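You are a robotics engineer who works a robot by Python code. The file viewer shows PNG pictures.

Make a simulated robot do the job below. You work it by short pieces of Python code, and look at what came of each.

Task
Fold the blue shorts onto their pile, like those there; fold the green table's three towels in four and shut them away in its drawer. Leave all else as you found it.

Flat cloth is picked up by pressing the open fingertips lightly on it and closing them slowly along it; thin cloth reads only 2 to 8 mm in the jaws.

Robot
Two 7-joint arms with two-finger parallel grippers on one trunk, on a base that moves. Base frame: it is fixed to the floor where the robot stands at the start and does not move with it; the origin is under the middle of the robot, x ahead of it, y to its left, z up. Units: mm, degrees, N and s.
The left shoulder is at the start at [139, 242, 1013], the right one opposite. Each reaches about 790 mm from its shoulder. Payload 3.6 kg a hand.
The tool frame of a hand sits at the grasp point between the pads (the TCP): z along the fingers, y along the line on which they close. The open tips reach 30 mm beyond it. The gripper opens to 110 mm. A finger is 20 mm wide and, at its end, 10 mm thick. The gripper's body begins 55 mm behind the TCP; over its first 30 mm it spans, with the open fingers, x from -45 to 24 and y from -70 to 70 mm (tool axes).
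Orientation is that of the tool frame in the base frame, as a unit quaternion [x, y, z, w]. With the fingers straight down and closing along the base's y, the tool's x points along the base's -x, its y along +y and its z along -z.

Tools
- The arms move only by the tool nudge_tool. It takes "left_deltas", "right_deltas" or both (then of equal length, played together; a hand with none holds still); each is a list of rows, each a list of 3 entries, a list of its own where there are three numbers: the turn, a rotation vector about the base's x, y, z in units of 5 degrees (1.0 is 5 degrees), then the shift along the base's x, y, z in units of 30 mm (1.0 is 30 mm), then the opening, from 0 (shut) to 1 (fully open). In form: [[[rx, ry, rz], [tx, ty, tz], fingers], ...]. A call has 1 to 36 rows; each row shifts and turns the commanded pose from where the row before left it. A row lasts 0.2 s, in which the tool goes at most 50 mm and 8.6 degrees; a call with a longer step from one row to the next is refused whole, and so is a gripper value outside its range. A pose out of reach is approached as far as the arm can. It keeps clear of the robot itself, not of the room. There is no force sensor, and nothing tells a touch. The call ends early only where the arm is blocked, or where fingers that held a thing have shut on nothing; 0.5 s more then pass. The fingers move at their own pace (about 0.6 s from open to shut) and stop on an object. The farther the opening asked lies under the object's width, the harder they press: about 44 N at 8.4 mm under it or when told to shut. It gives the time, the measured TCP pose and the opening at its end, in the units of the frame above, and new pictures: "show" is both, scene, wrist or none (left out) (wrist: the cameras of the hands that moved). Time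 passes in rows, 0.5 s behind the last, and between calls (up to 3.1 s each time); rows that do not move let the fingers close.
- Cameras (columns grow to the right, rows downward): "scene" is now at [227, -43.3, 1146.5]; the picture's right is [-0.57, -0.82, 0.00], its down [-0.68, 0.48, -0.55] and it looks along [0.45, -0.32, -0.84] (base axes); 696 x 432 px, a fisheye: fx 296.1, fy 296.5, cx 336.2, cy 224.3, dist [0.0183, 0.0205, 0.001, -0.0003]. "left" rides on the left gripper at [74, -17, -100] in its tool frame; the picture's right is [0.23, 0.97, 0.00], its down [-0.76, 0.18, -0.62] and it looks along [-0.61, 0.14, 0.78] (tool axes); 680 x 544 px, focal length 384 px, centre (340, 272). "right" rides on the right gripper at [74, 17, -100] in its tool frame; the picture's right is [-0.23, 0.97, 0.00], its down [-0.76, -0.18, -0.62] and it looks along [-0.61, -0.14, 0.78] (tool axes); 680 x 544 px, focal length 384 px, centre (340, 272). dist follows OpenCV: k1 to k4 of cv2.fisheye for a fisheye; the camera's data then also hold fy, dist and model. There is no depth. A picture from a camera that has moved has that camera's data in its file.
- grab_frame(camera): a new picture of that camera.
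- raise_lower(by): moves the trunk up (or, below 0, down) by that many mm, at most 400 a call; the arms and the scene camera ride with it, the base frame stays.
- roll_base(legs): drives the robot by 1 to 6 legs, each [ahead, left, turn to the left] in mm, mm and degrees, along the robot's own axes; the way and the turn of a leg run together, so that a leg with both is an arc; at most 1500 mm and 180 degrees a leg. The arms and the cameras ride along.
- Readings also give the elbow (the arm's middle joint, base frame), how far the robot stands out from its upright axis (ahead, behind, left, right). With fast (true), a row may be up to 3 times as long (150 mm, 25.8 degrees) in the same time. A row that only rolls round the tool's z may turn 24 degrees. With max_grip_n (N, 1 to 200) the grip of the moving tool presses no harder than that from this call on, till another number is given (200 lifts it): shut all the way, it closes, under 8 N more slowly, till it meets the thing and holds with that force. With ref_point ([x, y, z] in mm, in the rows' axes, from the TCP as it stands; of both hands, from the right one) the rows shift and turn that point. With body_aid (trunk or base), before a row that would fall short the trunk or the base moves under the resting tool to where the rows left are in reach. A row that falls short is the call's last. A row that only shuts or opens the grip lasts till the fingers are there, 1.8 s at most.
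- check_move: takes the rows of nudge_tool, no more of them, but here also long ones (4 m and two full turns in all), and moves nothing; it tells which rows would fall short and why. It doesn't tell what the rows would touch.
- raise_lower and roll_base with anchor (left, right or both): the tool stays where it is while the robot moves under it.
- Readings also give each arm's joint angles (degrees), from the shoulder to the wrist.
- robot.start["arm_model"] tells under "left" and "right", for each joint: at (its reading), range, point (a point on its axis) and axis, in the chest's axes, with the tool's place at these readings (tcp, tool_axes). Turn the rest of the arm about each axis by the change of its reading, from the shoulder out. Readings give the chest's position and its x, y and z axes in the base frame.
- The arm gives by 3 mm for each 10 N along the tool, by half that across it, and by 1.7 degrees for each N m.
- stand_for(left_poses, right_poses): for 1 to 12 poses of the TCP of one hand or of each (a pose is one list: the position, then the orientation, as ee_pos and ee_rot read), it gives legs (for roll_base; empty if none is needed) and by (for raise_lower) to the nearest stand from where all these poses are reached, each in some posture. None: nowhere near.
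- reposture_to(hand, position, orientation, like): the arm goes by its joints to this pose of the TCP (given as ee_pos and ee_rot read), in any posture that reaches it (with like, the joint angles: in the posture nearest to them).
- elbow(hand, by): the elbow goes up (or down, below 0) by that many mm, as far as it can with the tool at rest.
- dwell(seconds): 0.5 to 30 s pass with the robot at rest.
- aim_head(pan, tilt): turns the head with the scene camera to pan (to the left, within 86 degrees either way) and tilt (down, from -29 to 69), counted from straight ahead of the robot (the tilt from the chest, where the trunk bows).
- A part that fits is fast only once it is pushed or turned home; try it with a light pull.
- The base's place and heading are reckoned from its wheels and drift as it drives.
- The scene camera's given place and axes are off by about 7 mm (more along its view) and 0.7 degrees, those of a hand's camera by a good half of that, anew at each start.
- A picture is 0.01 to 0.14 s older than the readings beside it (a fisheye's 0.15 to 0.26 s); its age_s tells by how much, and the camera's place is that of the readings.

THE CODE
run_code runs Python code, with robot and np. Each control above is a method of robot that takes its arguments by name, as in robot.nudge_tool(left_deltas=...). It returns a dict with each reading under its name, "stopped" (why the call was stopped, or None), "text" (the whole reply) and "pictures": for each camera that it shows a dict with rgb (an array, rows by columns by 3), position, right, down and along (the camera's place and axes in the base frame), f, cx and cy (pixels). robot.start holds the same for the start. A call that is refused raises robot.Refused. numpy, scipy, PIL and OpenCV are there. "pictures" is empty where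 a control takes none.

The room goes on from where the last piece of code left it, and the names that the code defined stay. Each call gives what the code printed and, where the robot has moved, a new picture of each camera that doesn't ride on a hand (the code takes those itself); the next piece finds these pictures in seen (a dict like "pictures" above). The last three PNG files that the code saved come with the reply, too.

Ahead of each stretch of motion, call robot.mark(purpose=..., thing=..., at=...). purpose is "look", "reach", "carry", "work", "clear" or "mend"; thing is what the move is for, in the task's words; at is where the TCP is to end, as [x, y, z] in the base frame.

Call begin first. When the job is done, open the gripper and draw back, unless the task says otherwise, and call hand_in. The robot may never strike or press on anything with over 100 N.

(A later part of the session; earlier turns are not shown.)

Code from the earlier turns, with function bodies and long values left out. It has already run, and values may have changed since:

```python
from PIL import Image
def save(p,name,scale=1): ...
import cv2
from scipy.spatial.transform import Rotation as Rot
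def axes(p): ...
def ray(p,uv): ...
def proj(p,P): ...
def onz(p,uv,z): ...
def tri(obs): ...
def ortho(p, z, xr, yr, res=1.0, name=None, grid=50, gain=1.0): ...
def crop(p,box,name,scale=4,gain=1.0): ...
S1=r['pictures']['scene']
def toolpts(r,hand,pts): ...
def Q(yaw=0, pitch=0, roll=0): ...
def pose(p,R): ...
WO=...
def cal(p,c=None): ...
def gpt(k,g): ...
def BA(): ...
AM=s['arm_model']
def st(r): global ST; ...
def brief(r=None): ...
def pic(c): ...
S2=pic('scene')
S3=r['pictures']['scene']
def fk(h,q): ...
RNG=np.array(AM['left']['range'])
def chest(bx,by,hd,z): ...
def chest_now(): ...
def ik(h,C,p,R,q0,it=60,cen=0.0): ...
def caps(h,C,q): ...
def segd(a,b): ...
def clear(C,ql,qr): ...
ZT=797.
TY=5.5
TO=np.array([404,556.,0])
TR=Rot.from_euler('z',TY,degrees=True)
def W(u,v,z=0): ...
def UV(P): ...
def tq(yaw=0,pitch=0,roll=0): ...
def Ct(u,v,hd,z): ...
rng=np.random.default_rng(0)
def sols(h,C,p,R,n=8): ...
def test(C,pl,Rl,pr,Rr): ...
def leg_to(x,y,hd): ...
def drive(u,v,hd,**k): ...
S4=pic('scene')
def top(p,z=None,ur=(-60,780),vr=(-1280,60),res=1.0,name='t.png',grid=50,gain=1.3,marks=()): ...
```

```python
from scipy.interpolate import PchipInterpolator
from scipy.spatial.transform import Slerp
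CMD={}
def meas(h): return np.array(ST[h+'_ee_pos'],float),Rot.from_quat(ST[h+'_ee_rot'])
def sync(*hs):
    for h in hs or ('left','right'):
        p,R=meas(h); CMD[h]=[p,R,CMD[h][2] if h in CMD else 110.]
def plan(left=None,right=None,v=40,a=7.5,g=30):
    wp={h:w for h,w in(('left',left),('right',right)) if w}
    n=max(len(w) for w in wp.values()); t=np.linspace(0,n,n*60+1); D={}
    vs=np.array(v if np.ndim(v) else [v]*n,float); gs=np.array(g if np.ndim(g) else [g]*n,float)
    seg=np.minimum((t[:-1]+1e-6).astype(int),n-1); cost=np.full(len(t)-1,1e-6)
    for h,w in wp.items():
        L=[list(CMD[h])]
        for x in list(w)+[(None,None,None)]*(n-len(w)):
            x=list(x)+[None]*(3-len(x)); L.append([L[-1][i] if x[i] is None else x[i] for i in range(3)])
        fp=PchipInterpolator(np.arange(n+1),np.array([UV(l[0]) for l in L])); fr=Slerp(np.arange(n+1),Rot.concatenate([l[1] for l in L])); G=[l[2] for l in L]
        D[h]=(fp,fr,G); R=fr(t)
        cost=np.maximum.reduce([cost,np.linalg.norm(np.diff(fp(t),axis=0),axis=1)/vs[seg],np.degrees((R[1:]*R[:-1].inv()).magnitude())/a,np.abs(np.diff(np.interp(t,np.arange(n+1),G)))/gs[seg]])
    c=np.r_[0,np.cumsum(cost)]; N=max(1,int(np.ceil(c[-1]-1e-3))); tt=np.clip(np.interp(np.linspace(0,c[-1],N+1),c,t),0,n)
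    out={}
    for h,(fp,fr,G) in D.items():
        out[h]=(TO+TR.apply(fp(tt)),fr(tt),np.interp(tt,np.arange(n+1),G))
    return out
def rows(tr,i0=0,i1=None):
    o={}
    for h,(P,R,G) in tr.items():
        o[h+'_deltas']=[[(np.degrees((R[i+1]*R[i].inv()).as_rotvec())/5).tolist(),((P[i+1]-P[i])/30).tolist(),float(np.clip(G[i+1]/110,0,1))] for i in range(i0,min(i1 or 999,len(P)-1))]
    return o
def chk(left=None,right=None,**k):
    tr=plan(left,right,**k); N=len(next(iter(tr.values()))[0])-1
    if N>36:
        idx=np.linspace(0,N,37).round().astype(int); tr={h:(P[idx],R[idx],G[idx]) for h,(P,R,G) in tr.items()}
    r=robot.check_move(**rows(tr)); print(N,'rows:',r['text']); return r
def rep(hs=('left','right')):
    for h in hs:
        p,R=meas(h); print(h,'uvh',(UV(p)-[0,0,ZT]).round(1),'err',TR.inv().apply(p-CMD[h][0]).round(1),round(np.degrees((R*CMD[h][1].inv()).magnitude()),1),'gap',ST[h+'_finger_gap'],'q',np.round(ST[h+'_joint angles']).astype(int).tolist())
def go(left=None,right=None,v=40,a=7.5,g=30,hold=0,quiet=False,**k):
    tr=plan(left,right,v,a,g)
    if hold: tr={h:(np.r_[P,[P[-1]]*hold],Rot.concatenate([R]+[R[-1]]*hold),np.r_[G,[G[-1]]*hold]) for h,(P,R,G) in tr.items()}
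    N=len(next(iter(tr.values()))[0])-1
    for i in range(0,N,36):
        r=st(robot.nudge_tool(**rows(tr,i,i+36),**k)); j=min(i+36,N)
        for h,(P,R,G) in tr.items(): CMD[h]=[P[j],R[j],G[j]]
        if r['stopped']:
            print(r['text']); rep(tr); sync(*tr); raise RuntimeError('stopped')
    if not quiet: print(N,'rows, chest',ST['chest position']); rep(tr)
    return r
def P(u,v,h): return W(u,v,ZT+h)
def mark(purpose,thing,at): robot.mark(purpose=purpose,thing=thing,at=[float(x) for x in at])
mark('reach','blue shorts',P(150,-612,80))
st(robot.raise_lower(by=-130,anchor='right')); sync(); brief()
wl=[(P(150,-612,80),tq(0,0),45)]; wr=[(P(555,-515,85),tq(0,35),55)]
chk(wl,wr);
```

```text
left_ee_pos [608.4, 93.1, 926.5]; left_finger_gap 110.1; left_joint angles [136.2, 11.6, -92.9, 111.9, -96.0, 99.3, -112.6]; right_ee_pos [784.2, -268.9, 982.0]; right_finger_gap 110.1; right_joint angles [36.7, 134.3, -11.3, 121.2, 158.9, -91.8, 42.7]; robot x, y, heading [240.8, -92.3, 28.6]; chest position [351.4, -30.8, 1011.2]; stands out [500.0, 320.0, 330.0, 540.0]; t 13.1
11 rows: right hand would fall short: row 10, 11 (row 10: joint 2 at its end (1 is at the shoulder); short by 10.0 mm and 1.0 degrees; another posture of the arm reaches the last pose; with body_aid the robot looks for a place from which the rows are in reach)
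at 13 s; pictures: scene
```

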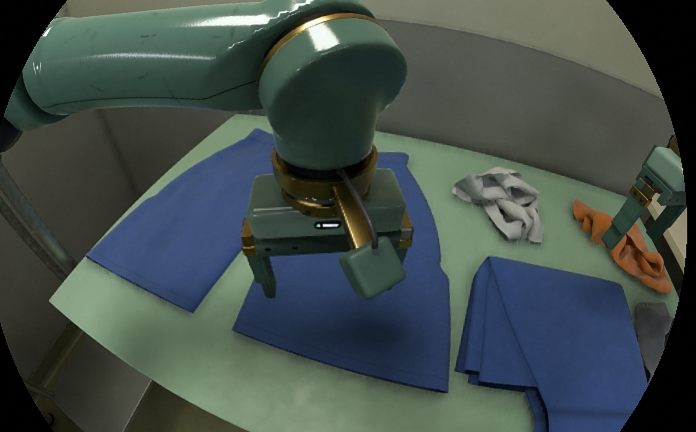

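```python
def jpath(h,q1,n=9):
    C=chest_now(); q0=np.array(ST[h+'_joint angles']); o='left' if h=='right' else 'right'
    for t in np.linspace(0,1,n):
        q=q0+(np.array(q1)-q0)*t; tc,Rt,_,pt=fk(h,q); qq={h:q,o:ST[o+'_joint angles']}
        print((UV(C[0]+C[1]@tc)-[0,0,ZT]).round(),'elb',(UV(C[0]+C[1]@pt[3])-[0,0,ZT]).round(),clear(C,qq['left'],qq['right']))
C=chest_now()
q,e=ik('right',C,P(545,-530,150),tq(0,35),[96,14,-67,58,67,-96,89]); print(q.round(),e); jpath('right',q); qR=q
for h,pp,R,q0 in (('right',P(555,-515,30),tq(0,35),q),('right',P(555,-455,145),tq(0,35),q),('right',P(555,-420,165),tq(10,40),q),('left',P(150,-620,30),tq(),AM['left']['at']),('left',P(150,-460,250),tq(0,20),AM['left']['at']),('left',P(150,-460,250),tq(0,0,-30),AM['left']['at'])):
    q_,e=ik(h,C,pp,R,q0); print(h,q_.round(),e.round(1),clear(C,q_,qR) if h=='left' else '')
print(tq(0,0,-30).apply([0,0,1]))
```

```text
[ 105.   23.  -61.   73.   86. -122.  102.] 0.005319713850671781
[ 299. -858.  185.] elb [   60. -1017.   421.] (213, 61)
[ 339. -891.  169.] elb [   74. -1061.   356.] (213, 61)
[ 380. -906.  138.] elb [  102. -1081.   287.] (213, 61)
[ 423. -893.  101.] elb [  142. -1074.   224.] (213, 61)
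[ 467. -853.   71.] elb [  190. -1043.   176.] (213, 61)
[ 506. -789.   56.] elb [ 239. -991.  149.] (213, 61)
[ 535. -708.   63.] elb [ 281. -924.  144.] (213, 61)
[ 550. -619.   95.] elb [ 308. -847.  161.] (206, 61)
[ 545. -530.  150.] elb [ 314. -768.  194.] (153, 61)
right [  94.   22.  -65.   70.   70. -105.   97.] 0.0 
right [ 109.    8.  -63.   51.   77. -112.   94.] 0.0 
right [ 109.    5.  -62.   51.   71. -103.   82.] 0.0 
left [ 123.  -15.  -96.  100. -107.   94. -118.] 0.0 (61, 29)
left [ 148.   20.  -81.  116. -102.  107. -137.] 0.0 (203, 4)
left [ 128.   28.  -70.  109.  -83.   99. -143.] 0.0 (199, 58)
[ 0.04792288 -0.4976981  -0.8660254 ]
at 13 s; pictures: none, as the robot has not moved
```

```python
def repost(h,p,R,like):
    r=st(robot.reposture_to(hand=h,position=[float(x) for x in p],orientation=R.as_quat().tolist(),like=[float(x) for x in like])); sync(h); rep([h]); return r
mark('reach','blue shorts',P(555,-515,75))
q,e=ik('right',C,P(530,-570,170),tq(0,35),qR)
repost('right',P(530,-570,170),tq(0,35),q)
wl=[(P(150,-615,70),tq(0,0),48)]; wr=[(P(555,-515,75),tq(0,35),55)]
r=chk(wl,wr)
if 'short' not in r['text']:
    go(wl,wr,v=30)
    S5=pic('scene');L5=pic('left');R5=pic('right');r5=ST; crop(S5,(0,0,696,432),'s.png',2,1.4);save(L5,'l.png');save(R5,'r.png')
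```

```text
right uvh [ 530.6 -569.8  169. ] err [0. 0. 0.] 0.0 gap 110.1 q [107, 31, -61, 83, 95, -128, 107]
4 rows: every row is in reach
5 rows, chest [352.5, -29.6, 1007.8]
left uvh [ 150.2 -615.1   69.1] err [ 0.2 -0.1 -0.9] 0.1 gap 48.0 q [132, -14, -94, 100, -99, 93, -120]
right uvh [ 554.1 -514.2   75.6] err [-0.9  0.8  0.6] 0.3 gap 55.0 q [99, 22, -64, 71, 76, -111, 98]
at 18 s; pictures: scene, s.png, l.png, r.png
```

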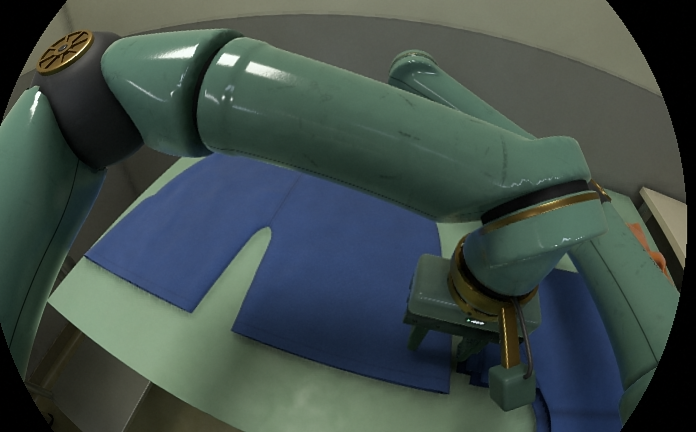

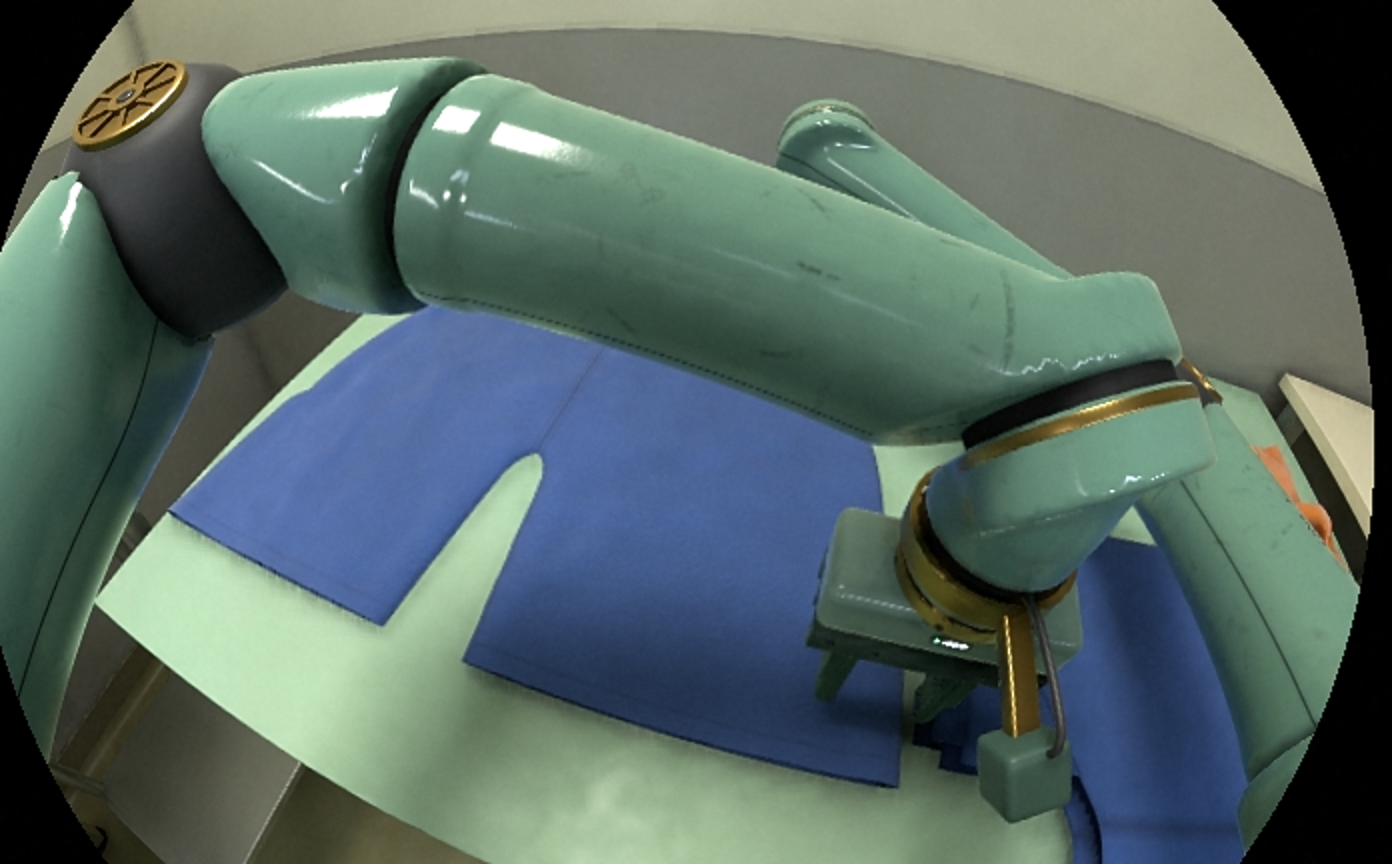

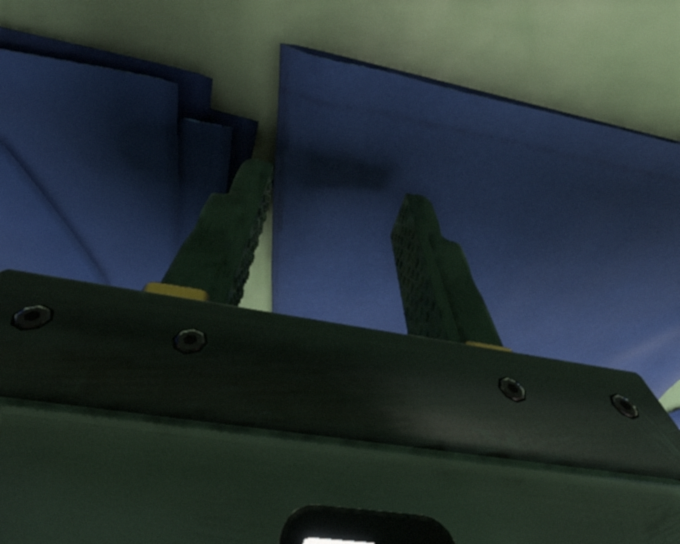

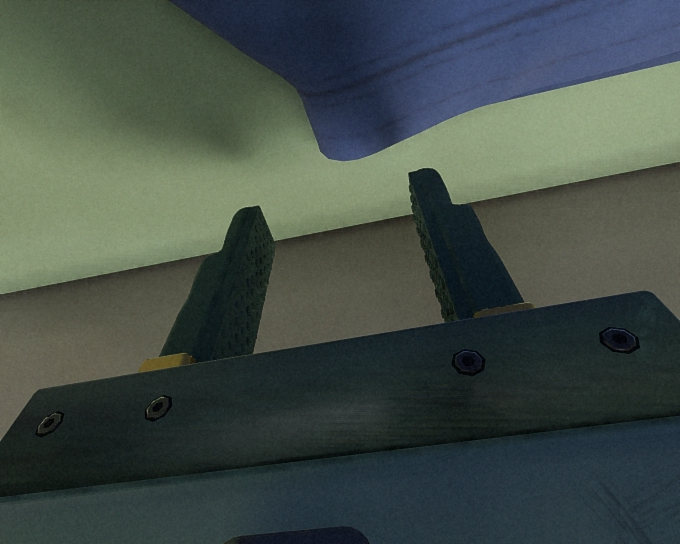

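```python
def T(p,uv,h=0): return (UV(onz(cal(p),uv,ZT+h))[:,:2]).round(1)
def T3(obs):
    X,e=tri([(cal(p),uv) for p,uv in obs]); return (UV(X)-[0,0,ZT]).round(1),e
print(T(L5,[(281,45),(272,310),(679,145),(257,122)],5))
print(T3([(L5,(280,44)),(S5,(449.5,393.5)),(S4,(412,371.5))]))
for h in (0,5,15): print(h,T(R5,[(298,92),(324,158),(350,160),(480,106),(679,60),(175,5),(0,294),(679,162)],h).tolist())
print(T3([(R5,(335,160)),(S2,(431.5,177.5))]))
top(R5,ZT+5,(430,730),(-680,-380),0.4,'t.png');
```

```text
[[ 110.2 -645.2]
 [ 246.7 -632.1]
 [ 108.5 -473.5]
 [ 140.1 -651.1]]
(array([ 109.8, -646.2,    4.9]), [0.7, 0.8, 1.0])
0 [[563.9, -522.1], [612.3, -522.5], [619.4, -509.8], [599.7, -445.0], [600.1, -360.8], [518.4, -546.9], [700.5, -827.7], [708.6, -296.7]]
5 [[558.5, -521.0], [604.9, -521.4], [611.7, -509.2], [592.8, -447.2], [593.2, -366.7], [515.1, -544.8], [689.3, -813.5], [697.0, -305.3]]
15 [[547.9, -518.8], [590.1, -519.2], [596.3, -508.1], [579.0, -451.7], [579.4, -378.4], [508.3, -540.5], [666.8, -785.1], [673.9, -322.5]]
(array([ 689.6, -528. ,  -45.7]), [3.1, 3.1])
at 18 s; pictures: t.png
```

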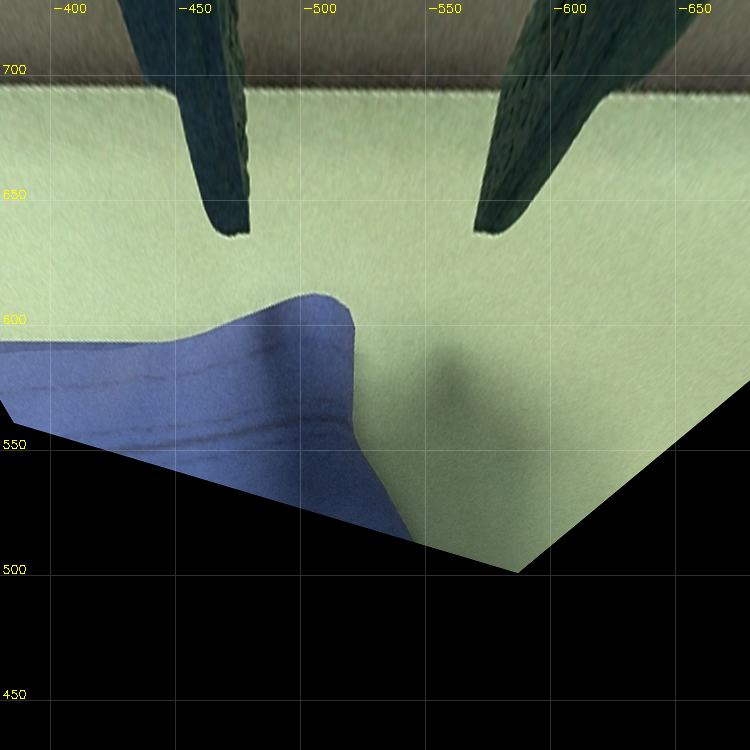

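```python
mark('reach','blue shorts',P(126,-627,30))
go([(P(126,-627,50),None,42),(P(126,-627,33),)],[(P(550,-507,58),None,46),(P(550,-507,34),)],v=[20,9])
go([(P(126,-627,29),)],[(P(550,-507,29.5),)],v=3)
L6=pic('left');R6=pic('right');save(L6,'l.png');save(R6,'r.png')
```

```text
5 rows, chest [351.0, -29.6, 1008.6]
left uvh [ 125.8 -626.4   42.7] err [-0.2  0.6  9.7] 1.5 gap 41.3 q [129, -15, -95, 104, -102, 89, -112]
right uvh [ 548.1 -506.4   37.5] err [-1.9  0.6  3.5] 0.3 gap 46.2 q [95, 21, -65, 71, 72, -107, 99]
2 rows, chest [350.0, -29.5, 1008.6]
left uvh [ 125.9 -626.6   42. ] err [-0.1  0.4 13. ] 2.0 gap 41.3 q [128, -15, -96, 104, -102, 89, -112]
right uvh [ 547.8 -506.5   37. ] err [-2.2  0.5  7.5] 0.8 gap 46.2 q [95, 21, -65, 72, 71, -107, 99]
at 21 s; pictures: scene, l.png, r.png
```

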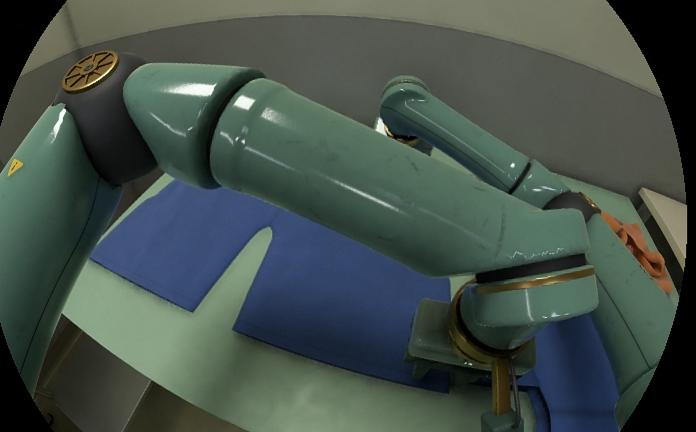

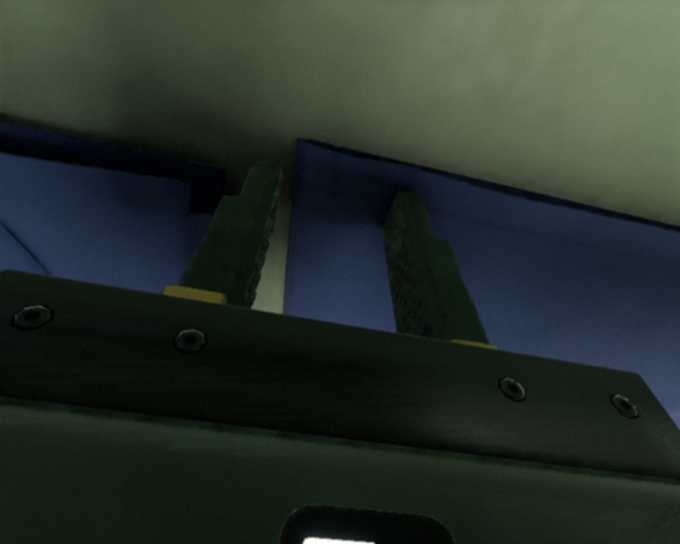

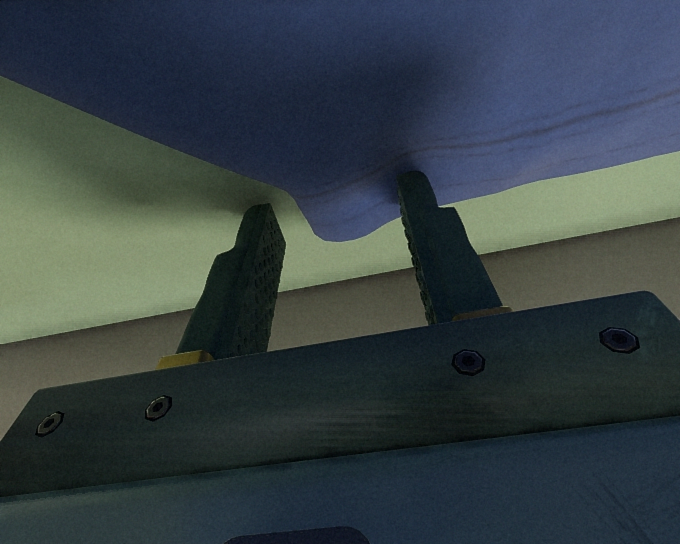

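```python
def rerr(h): return np.degrees(TR.inv().apply((meas(h)[1]*CMD[h][1].inv()).as_rotvec())).round(2)
print(rerr('left'),rerr('right'))
print(T3([(L5,(280,44)),(L6,(297,139))]),T3([(L5,(212,79)),(L6,(226,171))]),T3([(L5,(178,82)),(L6,(190,184))]))
print(T3([(R5,(298,92)),(R6,(287,190))]),T3([(R5,(324,158)),(R6,(316,236))]))
for h in (0,3,6,9): print(h,T(R5,[(0,294),(679,162),(679,60)],h).tolist(),T(R6,[(0,343),(679,216),(679,154)],h).tolist())
crop(L6,(130,90,530,340),'l.png',3,2.5);crop(L5,(130,20,530,270),'l2.png',3,2.5)
```

```text
[-1.76 -0.83  0.34] [ 0.46 -0.59 -0.18]
(array([ 109.9, -645.5,    5. ]), [0.0, 0.0]) (array([ 126.8, -668.8,    8.5]), [0.0, 0.0]) (array([ 126.1, -676.4,   24.5]), [0.2, 0.2])
(array([ 561. , -522.6,    2.2]), [1.1, 1.1]) (array([ 604.5, -522.4,    4.8]), [1.1, 1.1])
0 [[700.5, -827.7], [708.6, -296.7], [600.1, -360.8]] [[697.4, -819.1], [710.7, -297.2], [609.7, -356.8]]
3 [[693.7, -819.2], [701.6, -301.9], [596.0, -364.3]] [[687.1, -806.3], [699.9, -304.7], [602.9, -362.0]]
6 [[687.0, -810.7], [694.7, -307.0], [591.8, -367.8]] [[676.8, -793.5], [689.1, -312.1], [596.0, -367.1]]
9 [[680.3, -802.1], [687.8, -312.2], [587.7, -371.3]] [[666.6, -780.6], [678.3, -319.6], [589.1, -372.3]]
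at 21 s; pictures: l.png, l2.png
```

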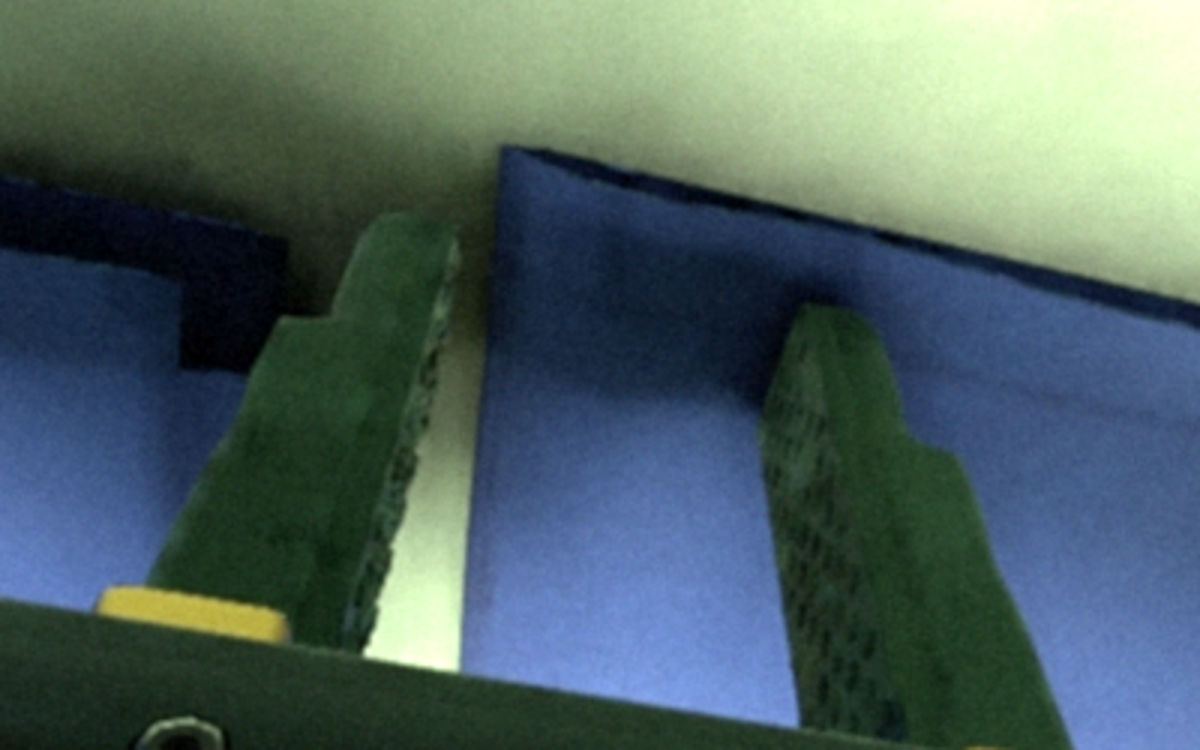

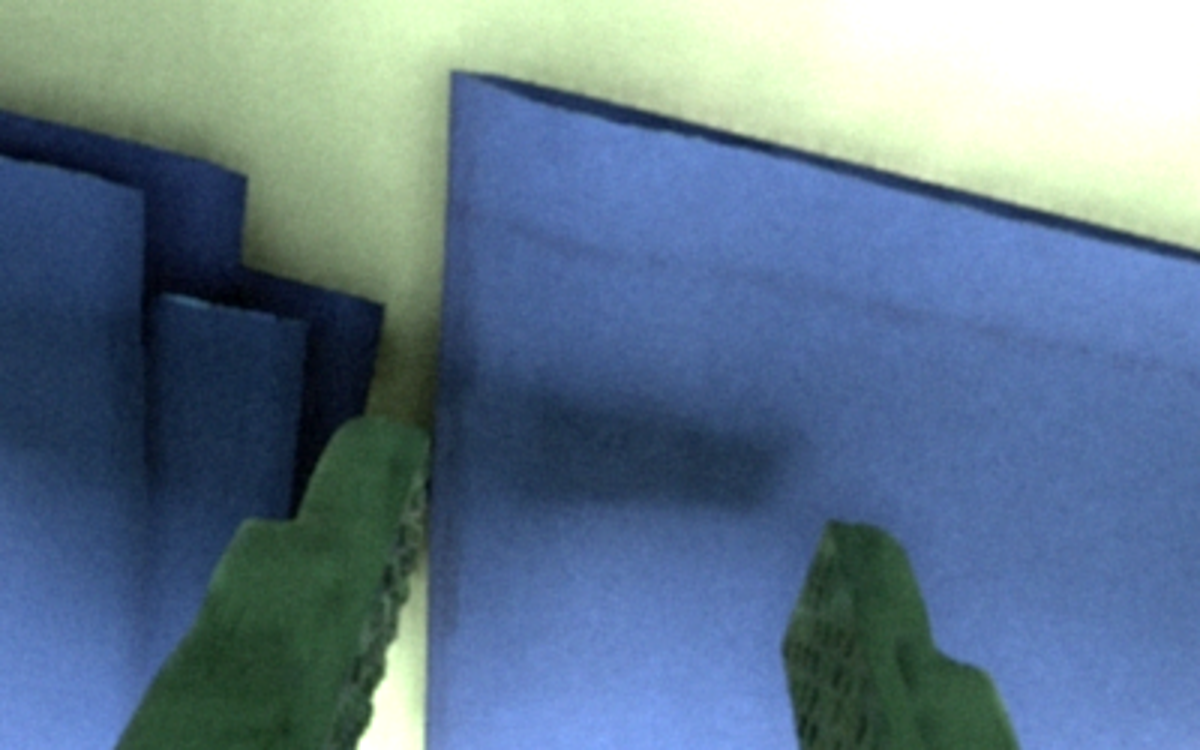

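```python
def TP(u,v,h,R,g=None):
    # waypoint from the fingertips' place: h is the height of the tips' lowest edge
    p=P(u,v,h)-R.apply([0,0,29.5]); p[2]+=9.4*abs(R.apply([1,0,0])[2]); return (p,R,g)
def tip(h):
    p,R=meas(h); t=UV(p+R.apply([0,0,29.5]))-[0,0,ZT+9.4*abs(R.apply([1,0,0])[2])]; return t.round(1)
mark('mend','blue shorts',P(124,-615,34))
Rr=tq(0,35,7)
go([TP(126,-626,15,tq(),42),TP(124,-615,14,tq()),TP(124,-615,4.5,tq())],[TP(566,-507,6,tq(0,35),46),TP(566,-507,5,tq(0,35,4)),TP(566,-507,3.5,Rr)],v=[10,8,5],a=4)
print(tip('left'),tip('right'),rerr('left'),rerr('right'))
if tip('left')[2]<9.5:
    mark('work','blue shorts',P(124,-615,34))
    go([(None,None,0)],[TP(566,-507,4,tq(0,35,3),0)],g=7,hold=1)
L6=pic('left');R6=pic('right');crop(L6,(0,0,680,400),'l.png',1.5,2);crop(R6,(0,0,680,400),'r.png',1.5,1.6)
```

```text
5 rows, chest [350.5, -30.4, 1009.1]
left uvh [ 122.4 -615.6   39.5] err [-1.6 -0.6  5.5] 0.8 gap 41.8 q [129, -14, -96, 106, -102, 89, -112]
right uvh [ 547.1 -511.    37.2] err [-2.1 -0.4  4.3] 0.4 gap 46.4 q [94, 26, -64, 76, 72, -100, 95]
[ 122.4 -616.    10. ] [ 564.  -507.5    7.8] [-0.81 -0.08  0.  ] [-0.11 -0.2  -0.29]
at 22 s; pictures: scene, l.png, r.png
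```

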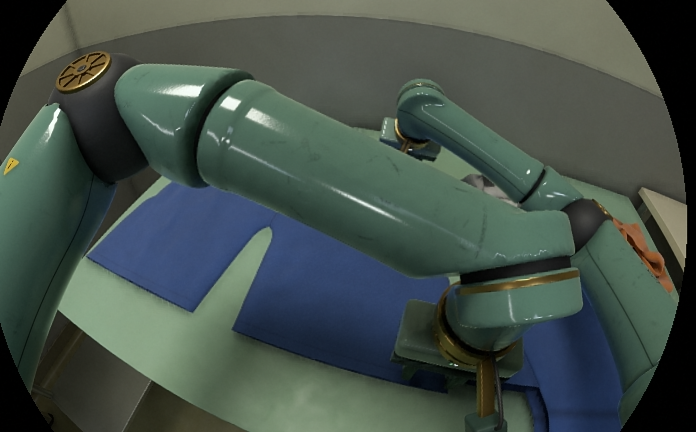

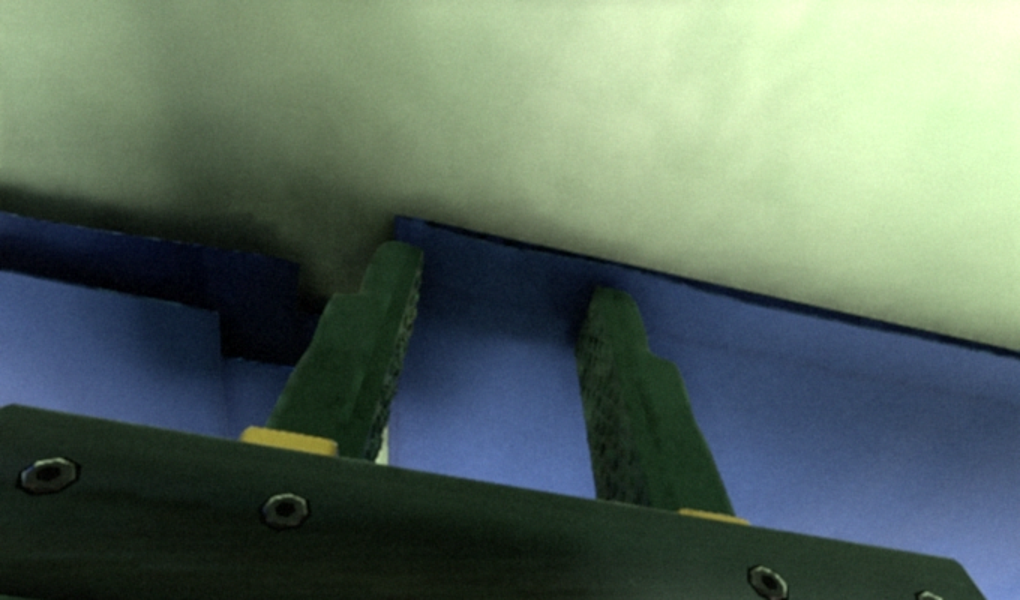

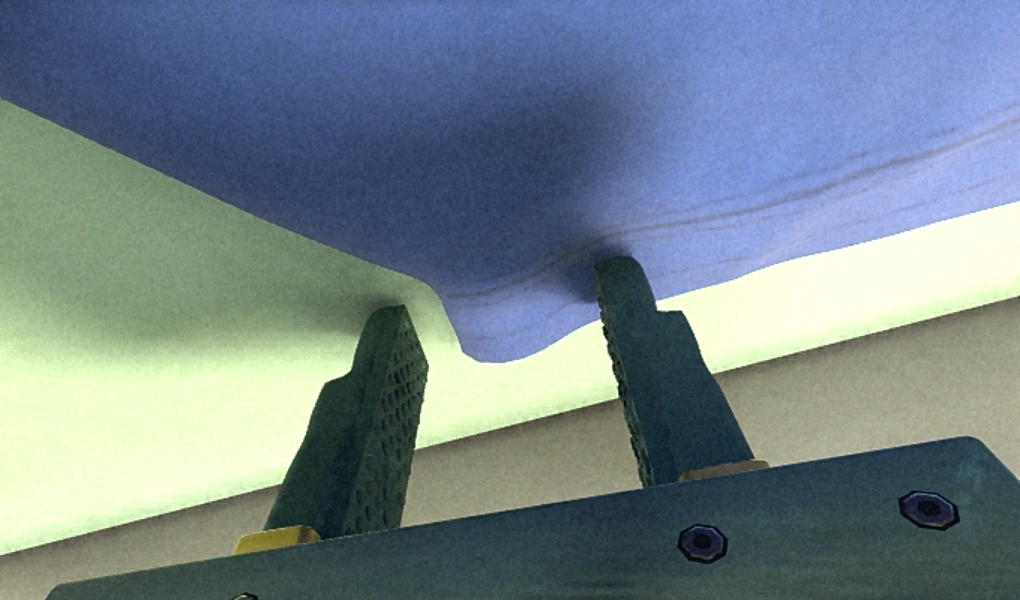

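```python
mark('work','blue shorts',P(123,-613,35))
go([TP(123,-612,5.5,tq(0,0,-2),38)],[TP(566,-507,4.5,tq(0,35,5),40)],g=7,v=3)
print(tip('left'),tip('right'),rerr('left'),rerr('right'))
go([TP(123,-612,tip('left')[2]-2.5,tq(0,0,-1),0)],[TP(566,-507,3.5,tq(0,35,3),0)],g=7,hold=1)
print(tip('left'),tip('right'),rerr('left'),rerr('right'))
L6=pic('left');R6=pic('right');crop(L6,(0,0,680,400),'l.png',1.5,2);crop(R6,(0,0,680,400),'r.png',1.5,1.6)
```

```text
2 rows, chest [351.4, -30.1, 1008.9]
left uvh [ 122.4 -616.3   38.6] err [-0.6 -5.3  3.6] 1.3 gap 35.8 q [129, -14, -96, 106, -102, 89, -112]
right uvh [ 547.4 -509.8   36.3] err [-1.8 -0.2  2.3] 0.3 gap 39.5 q [94, 24, -65, 75, 72, -102, 96]
[ 122.3 -616.6    9.1] [ 564.3 -507.3    6.9] [ 1.32  0.14 -0.23] [-0.08 -0.21 -0.13]
7 rows, chest [351.3, -30.2, 1009.0]
left uvh [ 123.2 -615.6   37. ] err [ 0.2 -4.2  0.9] 1.6 gap 2.2 q [129, -14, -97, 105, -101, 90, -113]
right uvh [ 547.4 -508.6   37.6] err [-1.7 -0.1  4.6] 0.5 gap 7.4 q [95, 23, -65, 74, 72, -104, 98]
[ 123.1 -615.3    7.5] [ 564.4 -506.9    8.1] [1.58 0.2  0.23] [ 0.45 -0.26 -0.05]
at 24 s; pictures: scene, l.png, r.png
```

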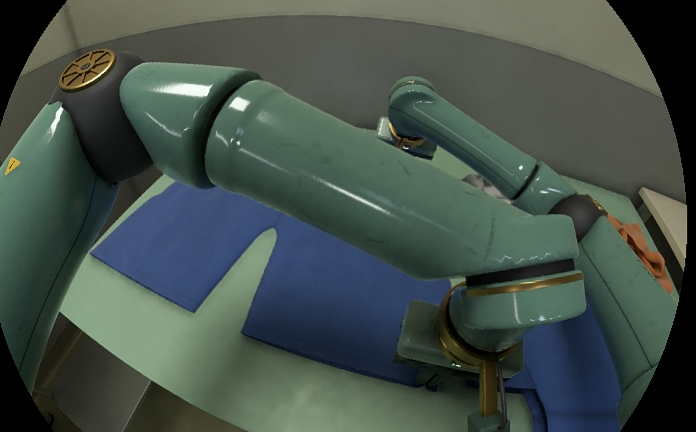

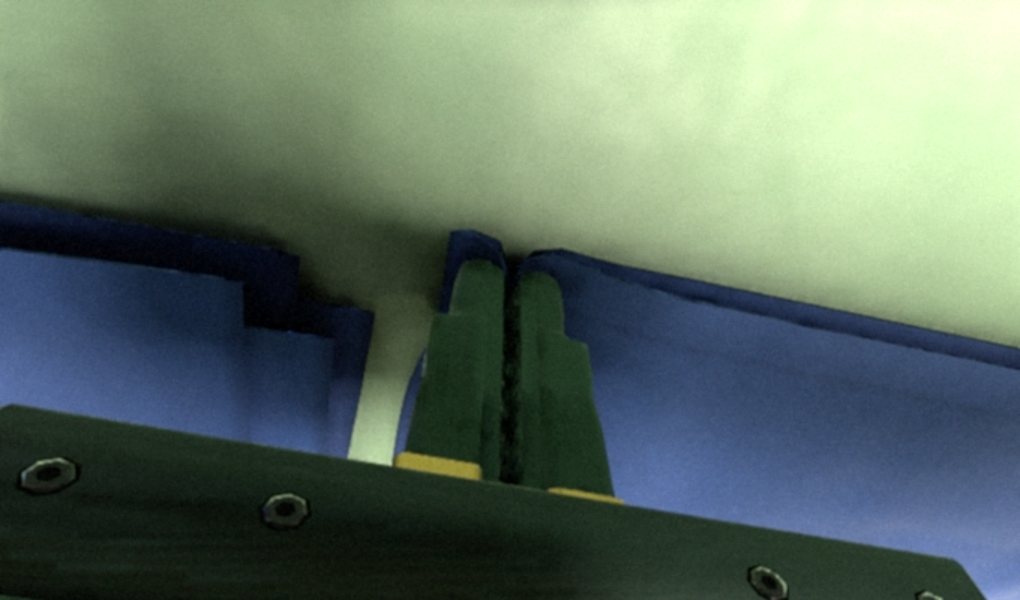

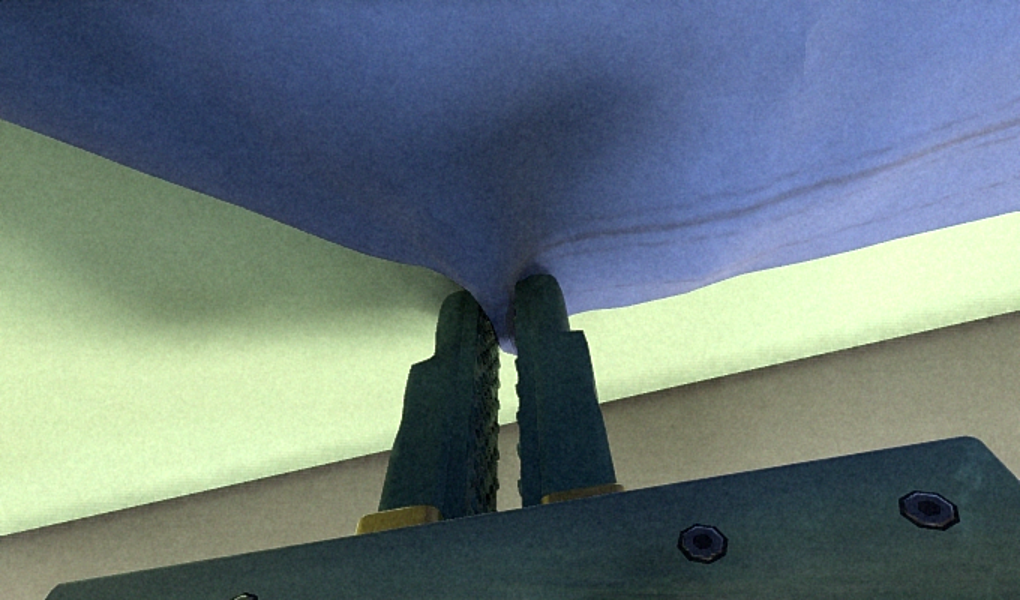

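```python
wl=[TP(126,-580,65,tq(0,0,-8)),TP(130,-520,160,tq(0,0,-24)),TP(130,-445,222,tq(0,0,-35))]
wr=[TP(565,-490,35,tq(0,35,0)),TP(563,-465,70,tq(0,35,-3)),TP(563,-440,102,tq(0,35,-5))]
r=chk(wl,wr,v=28)
def views(g=1.8,box=(0,0,680,420),sc=1.0):
    global SS,LL,RR
    SS=pic('scene');LL=pic('left');RR=pic('right')
    a=[np.clip(np.asarray(p['rgb'])[box[1]:box[3],box[0]:box[2]].astype(float)*g,0,255).astype(np.uint8) for p in (LL,RR)]
    Image.fromarray(np.concatenate(a,1)).save('w.png'); crop(SS,(0,0,696,432),'s.png',2,1.4)
if 'short' not in r['text']:
    mark('work','blue shorts',wl[-1][0]); go(wl,wr,v=28); views()
```

```text
11 rows: every row is in reach
11 rows, chest [352.3, -29.9, 1008.6]
left uvh [ 130.1 -431.8  246.3] err [ 0.1 -3.7  0.1] 2.2 gap 2.2 q [127, 35, -70, 115, -79, 97, -144]
right uvh [ 545.3 -437.   131.5] err [-0.8  0.4  0. ] 0.4 gap 6.6 q [109, 2, -65, 45, 75, -114, 97]
at 28 s; pictures: scene, w.png, s.png
```

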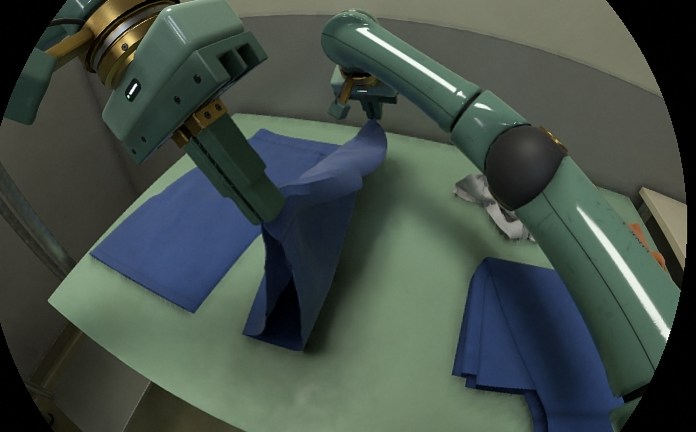

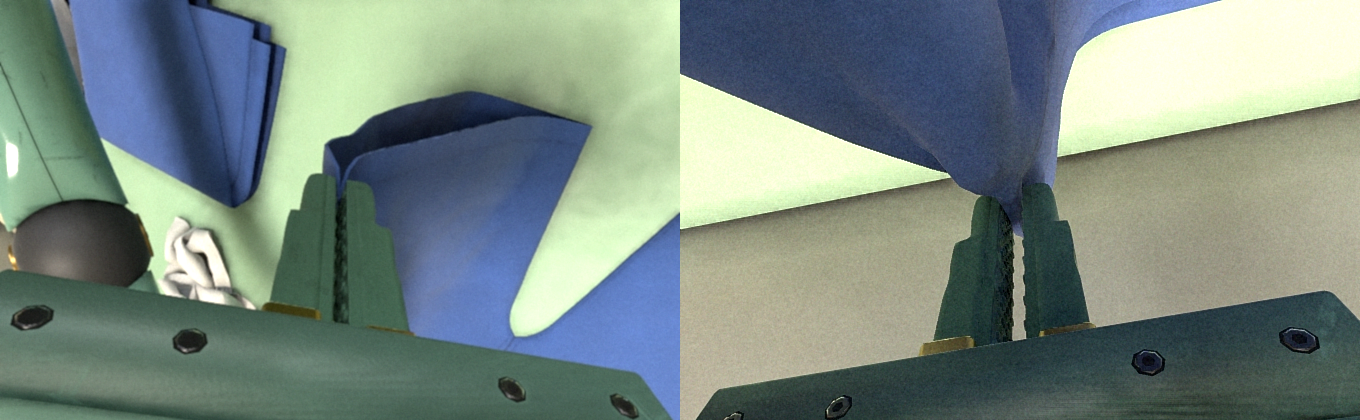

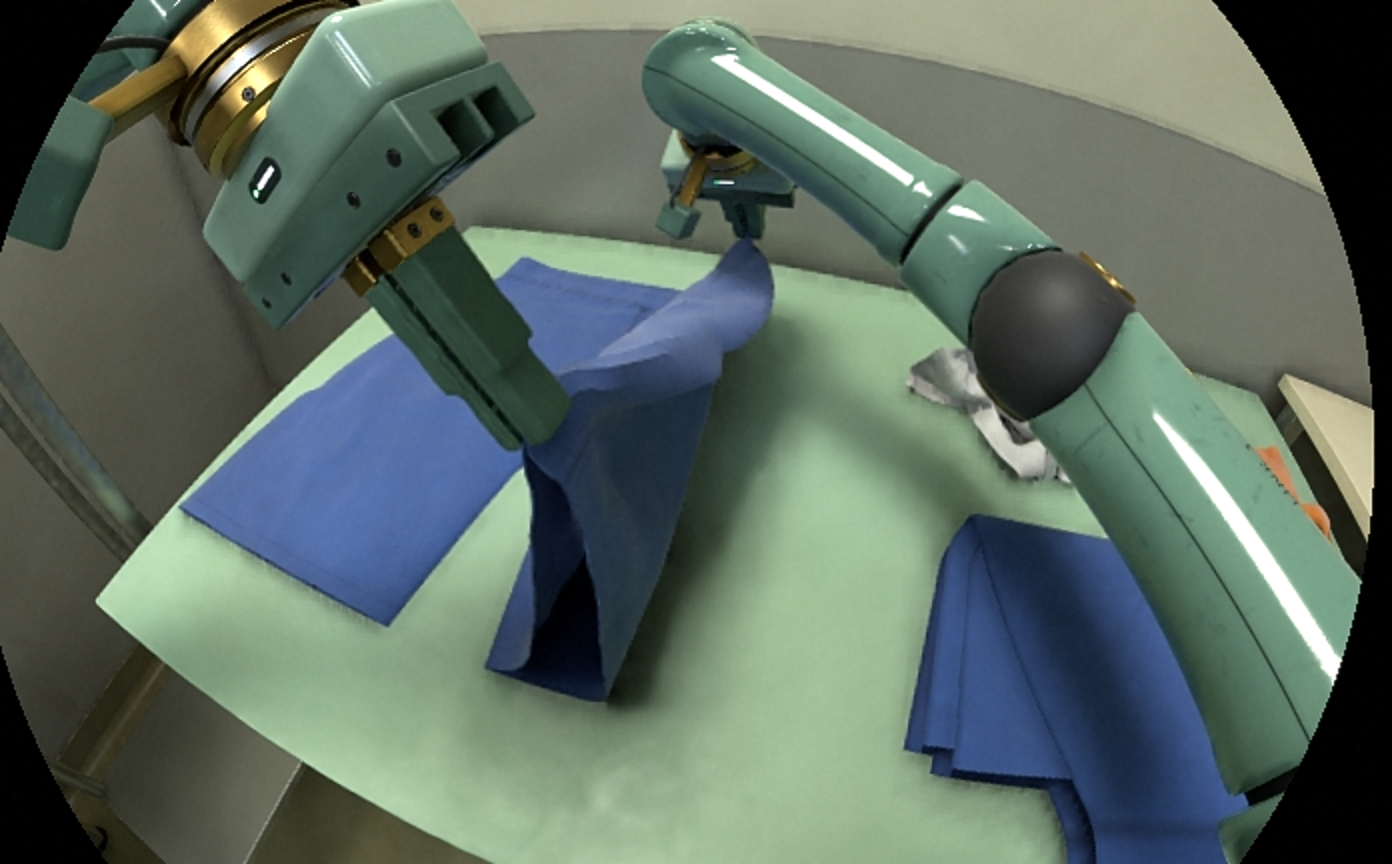

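```python
sync()
mark('work','blue shorts',P(145,-200,285))
go([TP(145,-440,260,tq(0,0,-38))],v=25)
b=UV([*ST['robot x, y, heading'][:2],0]); print(b)
drive(b[0],b[1]+232,23); sync(); print(tip('left'),tip('right')); brief(); views(1.4); top(SS,ZT+5,vr=(-700,100));
```

```text
2 rows, chest [352.5, -30.0, 1008.6]
left uvh [ 145.4 -422.   282.9] err [ 0.4 -0.1 -0.3] 0.4 gap 2.2 q [128, 35, -67, 107, -76, 100, -150]
[-224.58546093 -629.67332859    0.        ]
STOPPED: stopped in leg 1: the robot was blocked (the scanner: something stands in an arm's way); the commanded pose is now the measured one
leg [ 90.8 213.5  -0.1] want [218.6 138.6] 28.5 got [234.2, -17.4, 28.7]
[ 146.  -368.   259.5] [ 563.4 -366.8  101.7]
left_ee_pos [583.0, 221.8, 1079.7]; left_finger_gap 2.2; left_joint angles [127.7, 35.0, -67.1, 107.0, -75.5, 99.6, -149.8]; right_ee_pos [982.9, 245.7, 928.1]; right_finger_gap 6.6; right_joint angles [109.4, 1.9, -64.6, 45.2, 75.1, -114.5, 96.7]; robot x, y, heading [234.2, -17.4, 28.7]; chest position [346.6, 41.6, 1008.8]; stands out [810.0, 310.0, 470.0, 310.0]; t 33.1
at 33 s; pictures: scene, w.png, s.png, t.png
```

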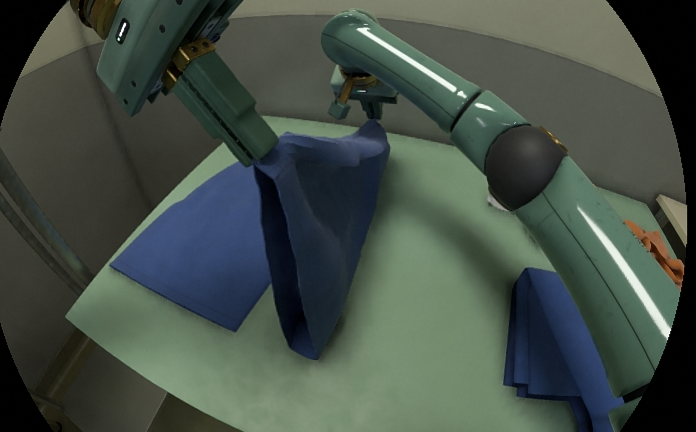

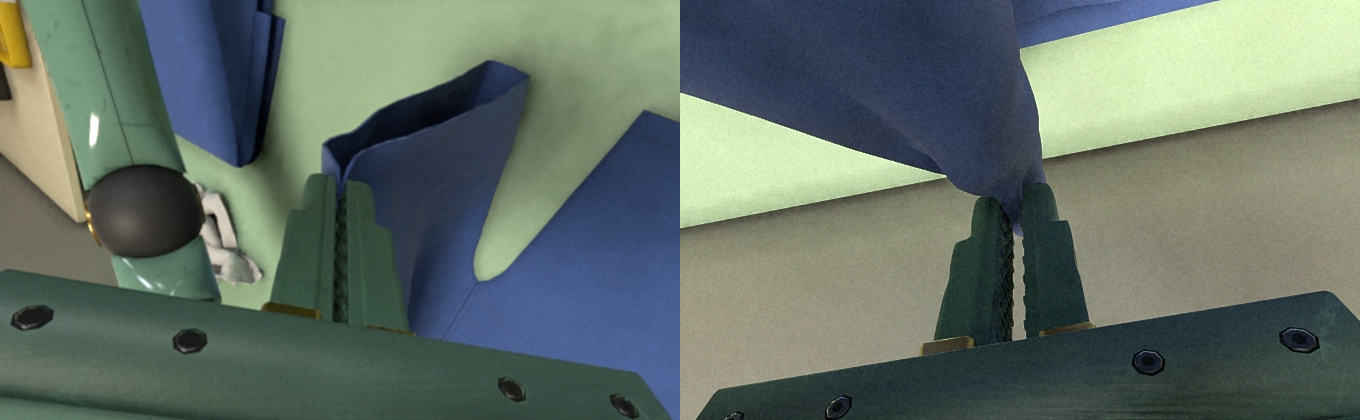

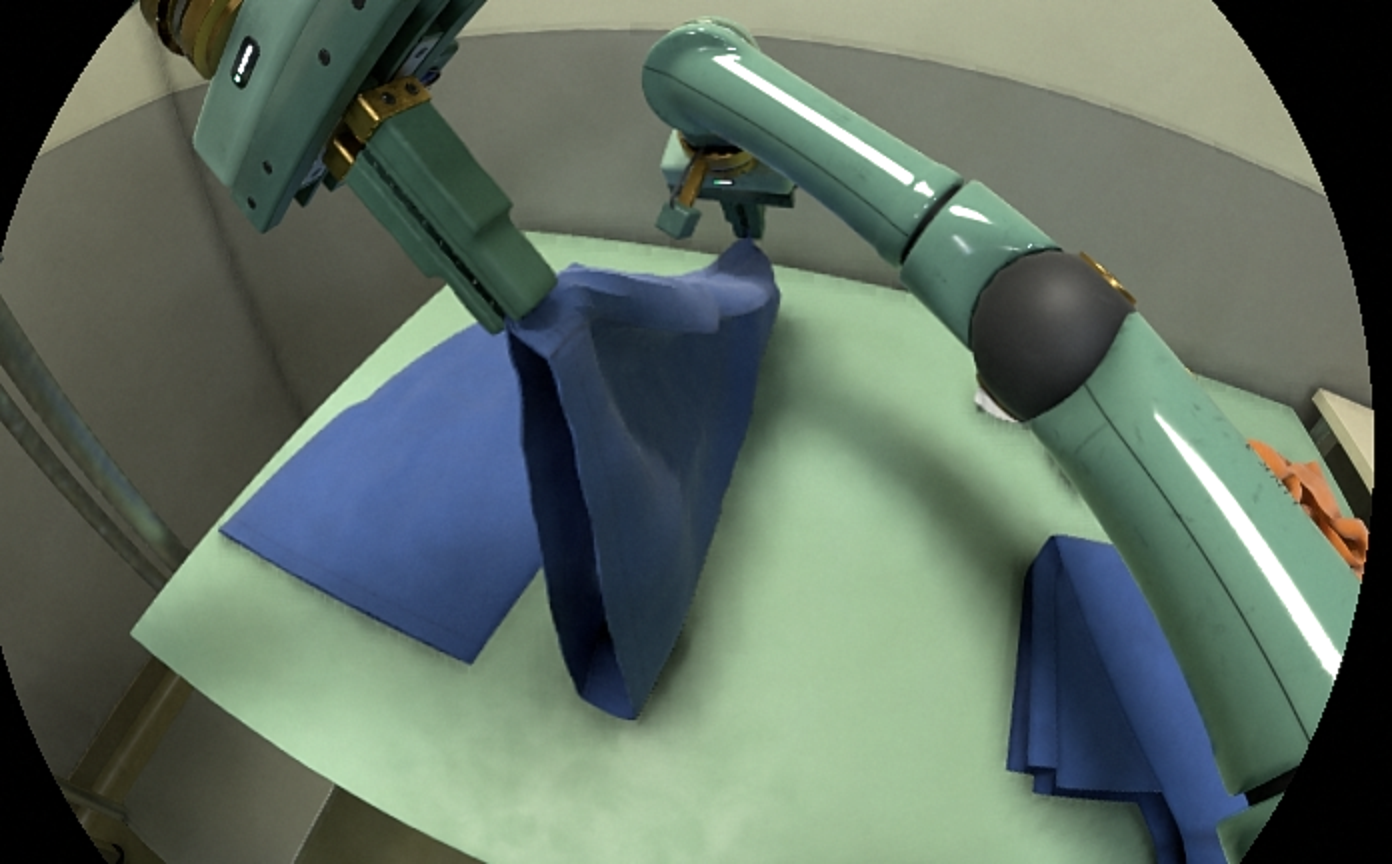

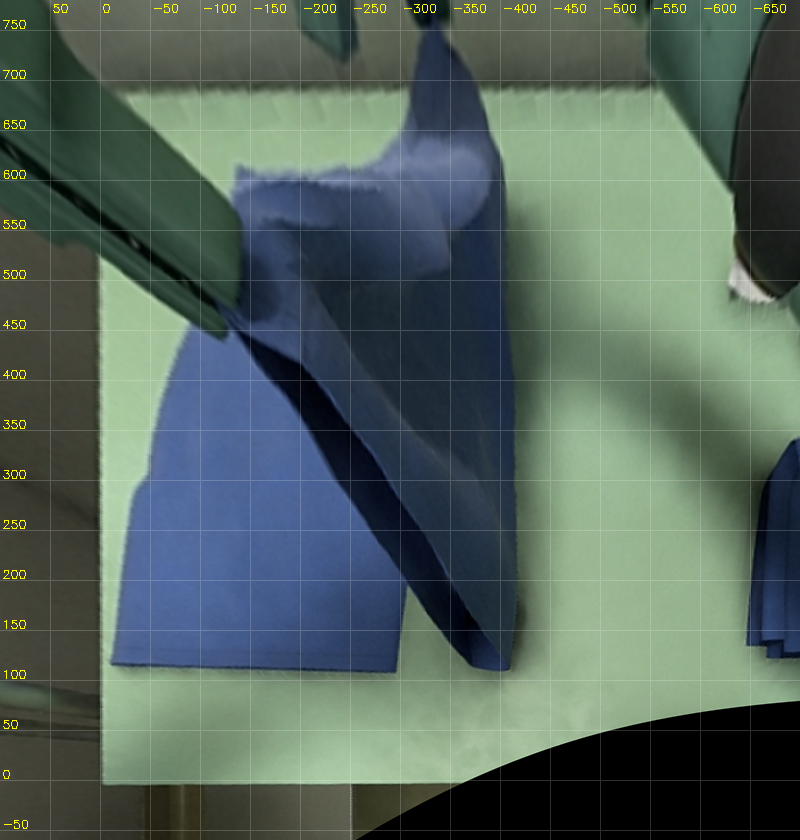

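```python
print(ST['left_elbow'],UV(ST['left_elbow']),ST['right_elbow'])
print('jar',T3([(S1,(32,82)),(S3,(339,10)),(S2,(72,122))]))
for z in (900,950,1000,1050,1100): print(z,T(S4,[(52,164),(0,203),(14,154)],z-ZT).tolist(),T(S3,[(209,38),(227,81),(360,23)],z-ZT).tolist(),T(S1,[(0,143),(110,88),(50,90)],z-ZT).tolist())
print(T(S4,[(143,430),(179,363),(82,388)],340-ZT))
crop(S4,(0,100,240,432),'c.png',3,2);crop(S3,(160,0,420,290),'c2.png',3,2)
```

```text
[396.0, 523.1, 1093.1] [ -11.11649484  -31.98176891 1093.1       ] [745.1, 2.1, 1009.1]
jar (array([ 18.1, 250. , 357.2]), [3.0, 4.2, 6.6])
900 [[274.6, 628.6], [42.6, 678.2], [272.2, 1130.5]] [[-250.8, 1326.5], [-253.3, 563.9], [577.0, 1112.0]] [[109.1, 1487.2], [868.3, 1423.7], [1183.4, 3385.6]]
950 [[231.9, 477.1], [29.3, 520.4], [229.8, 915.3]] [[-260.5, 1095.7], [-262.7, 431.6], [460.4, 909.0]] [[49.8, 1125.6], [671.2, 1073.7], [929.1, 2679.4]]
1000 [[189.1, 325.6], [16.0, 362.5], [187.3, 700.0]] [[-270.2, 865.0], [-272.1, 299.2], [343.9, 705.9]] [[-9.4, 764.1], [474.1, 723.6], [674.8, 1973.1]]
1050 [[146.4, 174.0], [2.7, 204.7], [144.9, 484.8]] [[-279.9, 634.2], [-281.5, 166.9], [227.3, 502.8]] [[-68.6, 402.5], [277.1, 373.6], [420.5, 1266.9]]
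1100 [[103.6, 22.5], [-10.6, 46.9], [102.4, 269.5]] [[-289.6, 403.4], [-290.9, 34.6], [110.7, 299.7]] [[-127.9, 40.9], [80.0, 23.6], [166.2, 560.6]]
[[-243.4   22.3]
 [  22.5   26.6]
 [-263.3  345.7]]
at 33 s; pictures: c.png, c2.png
```

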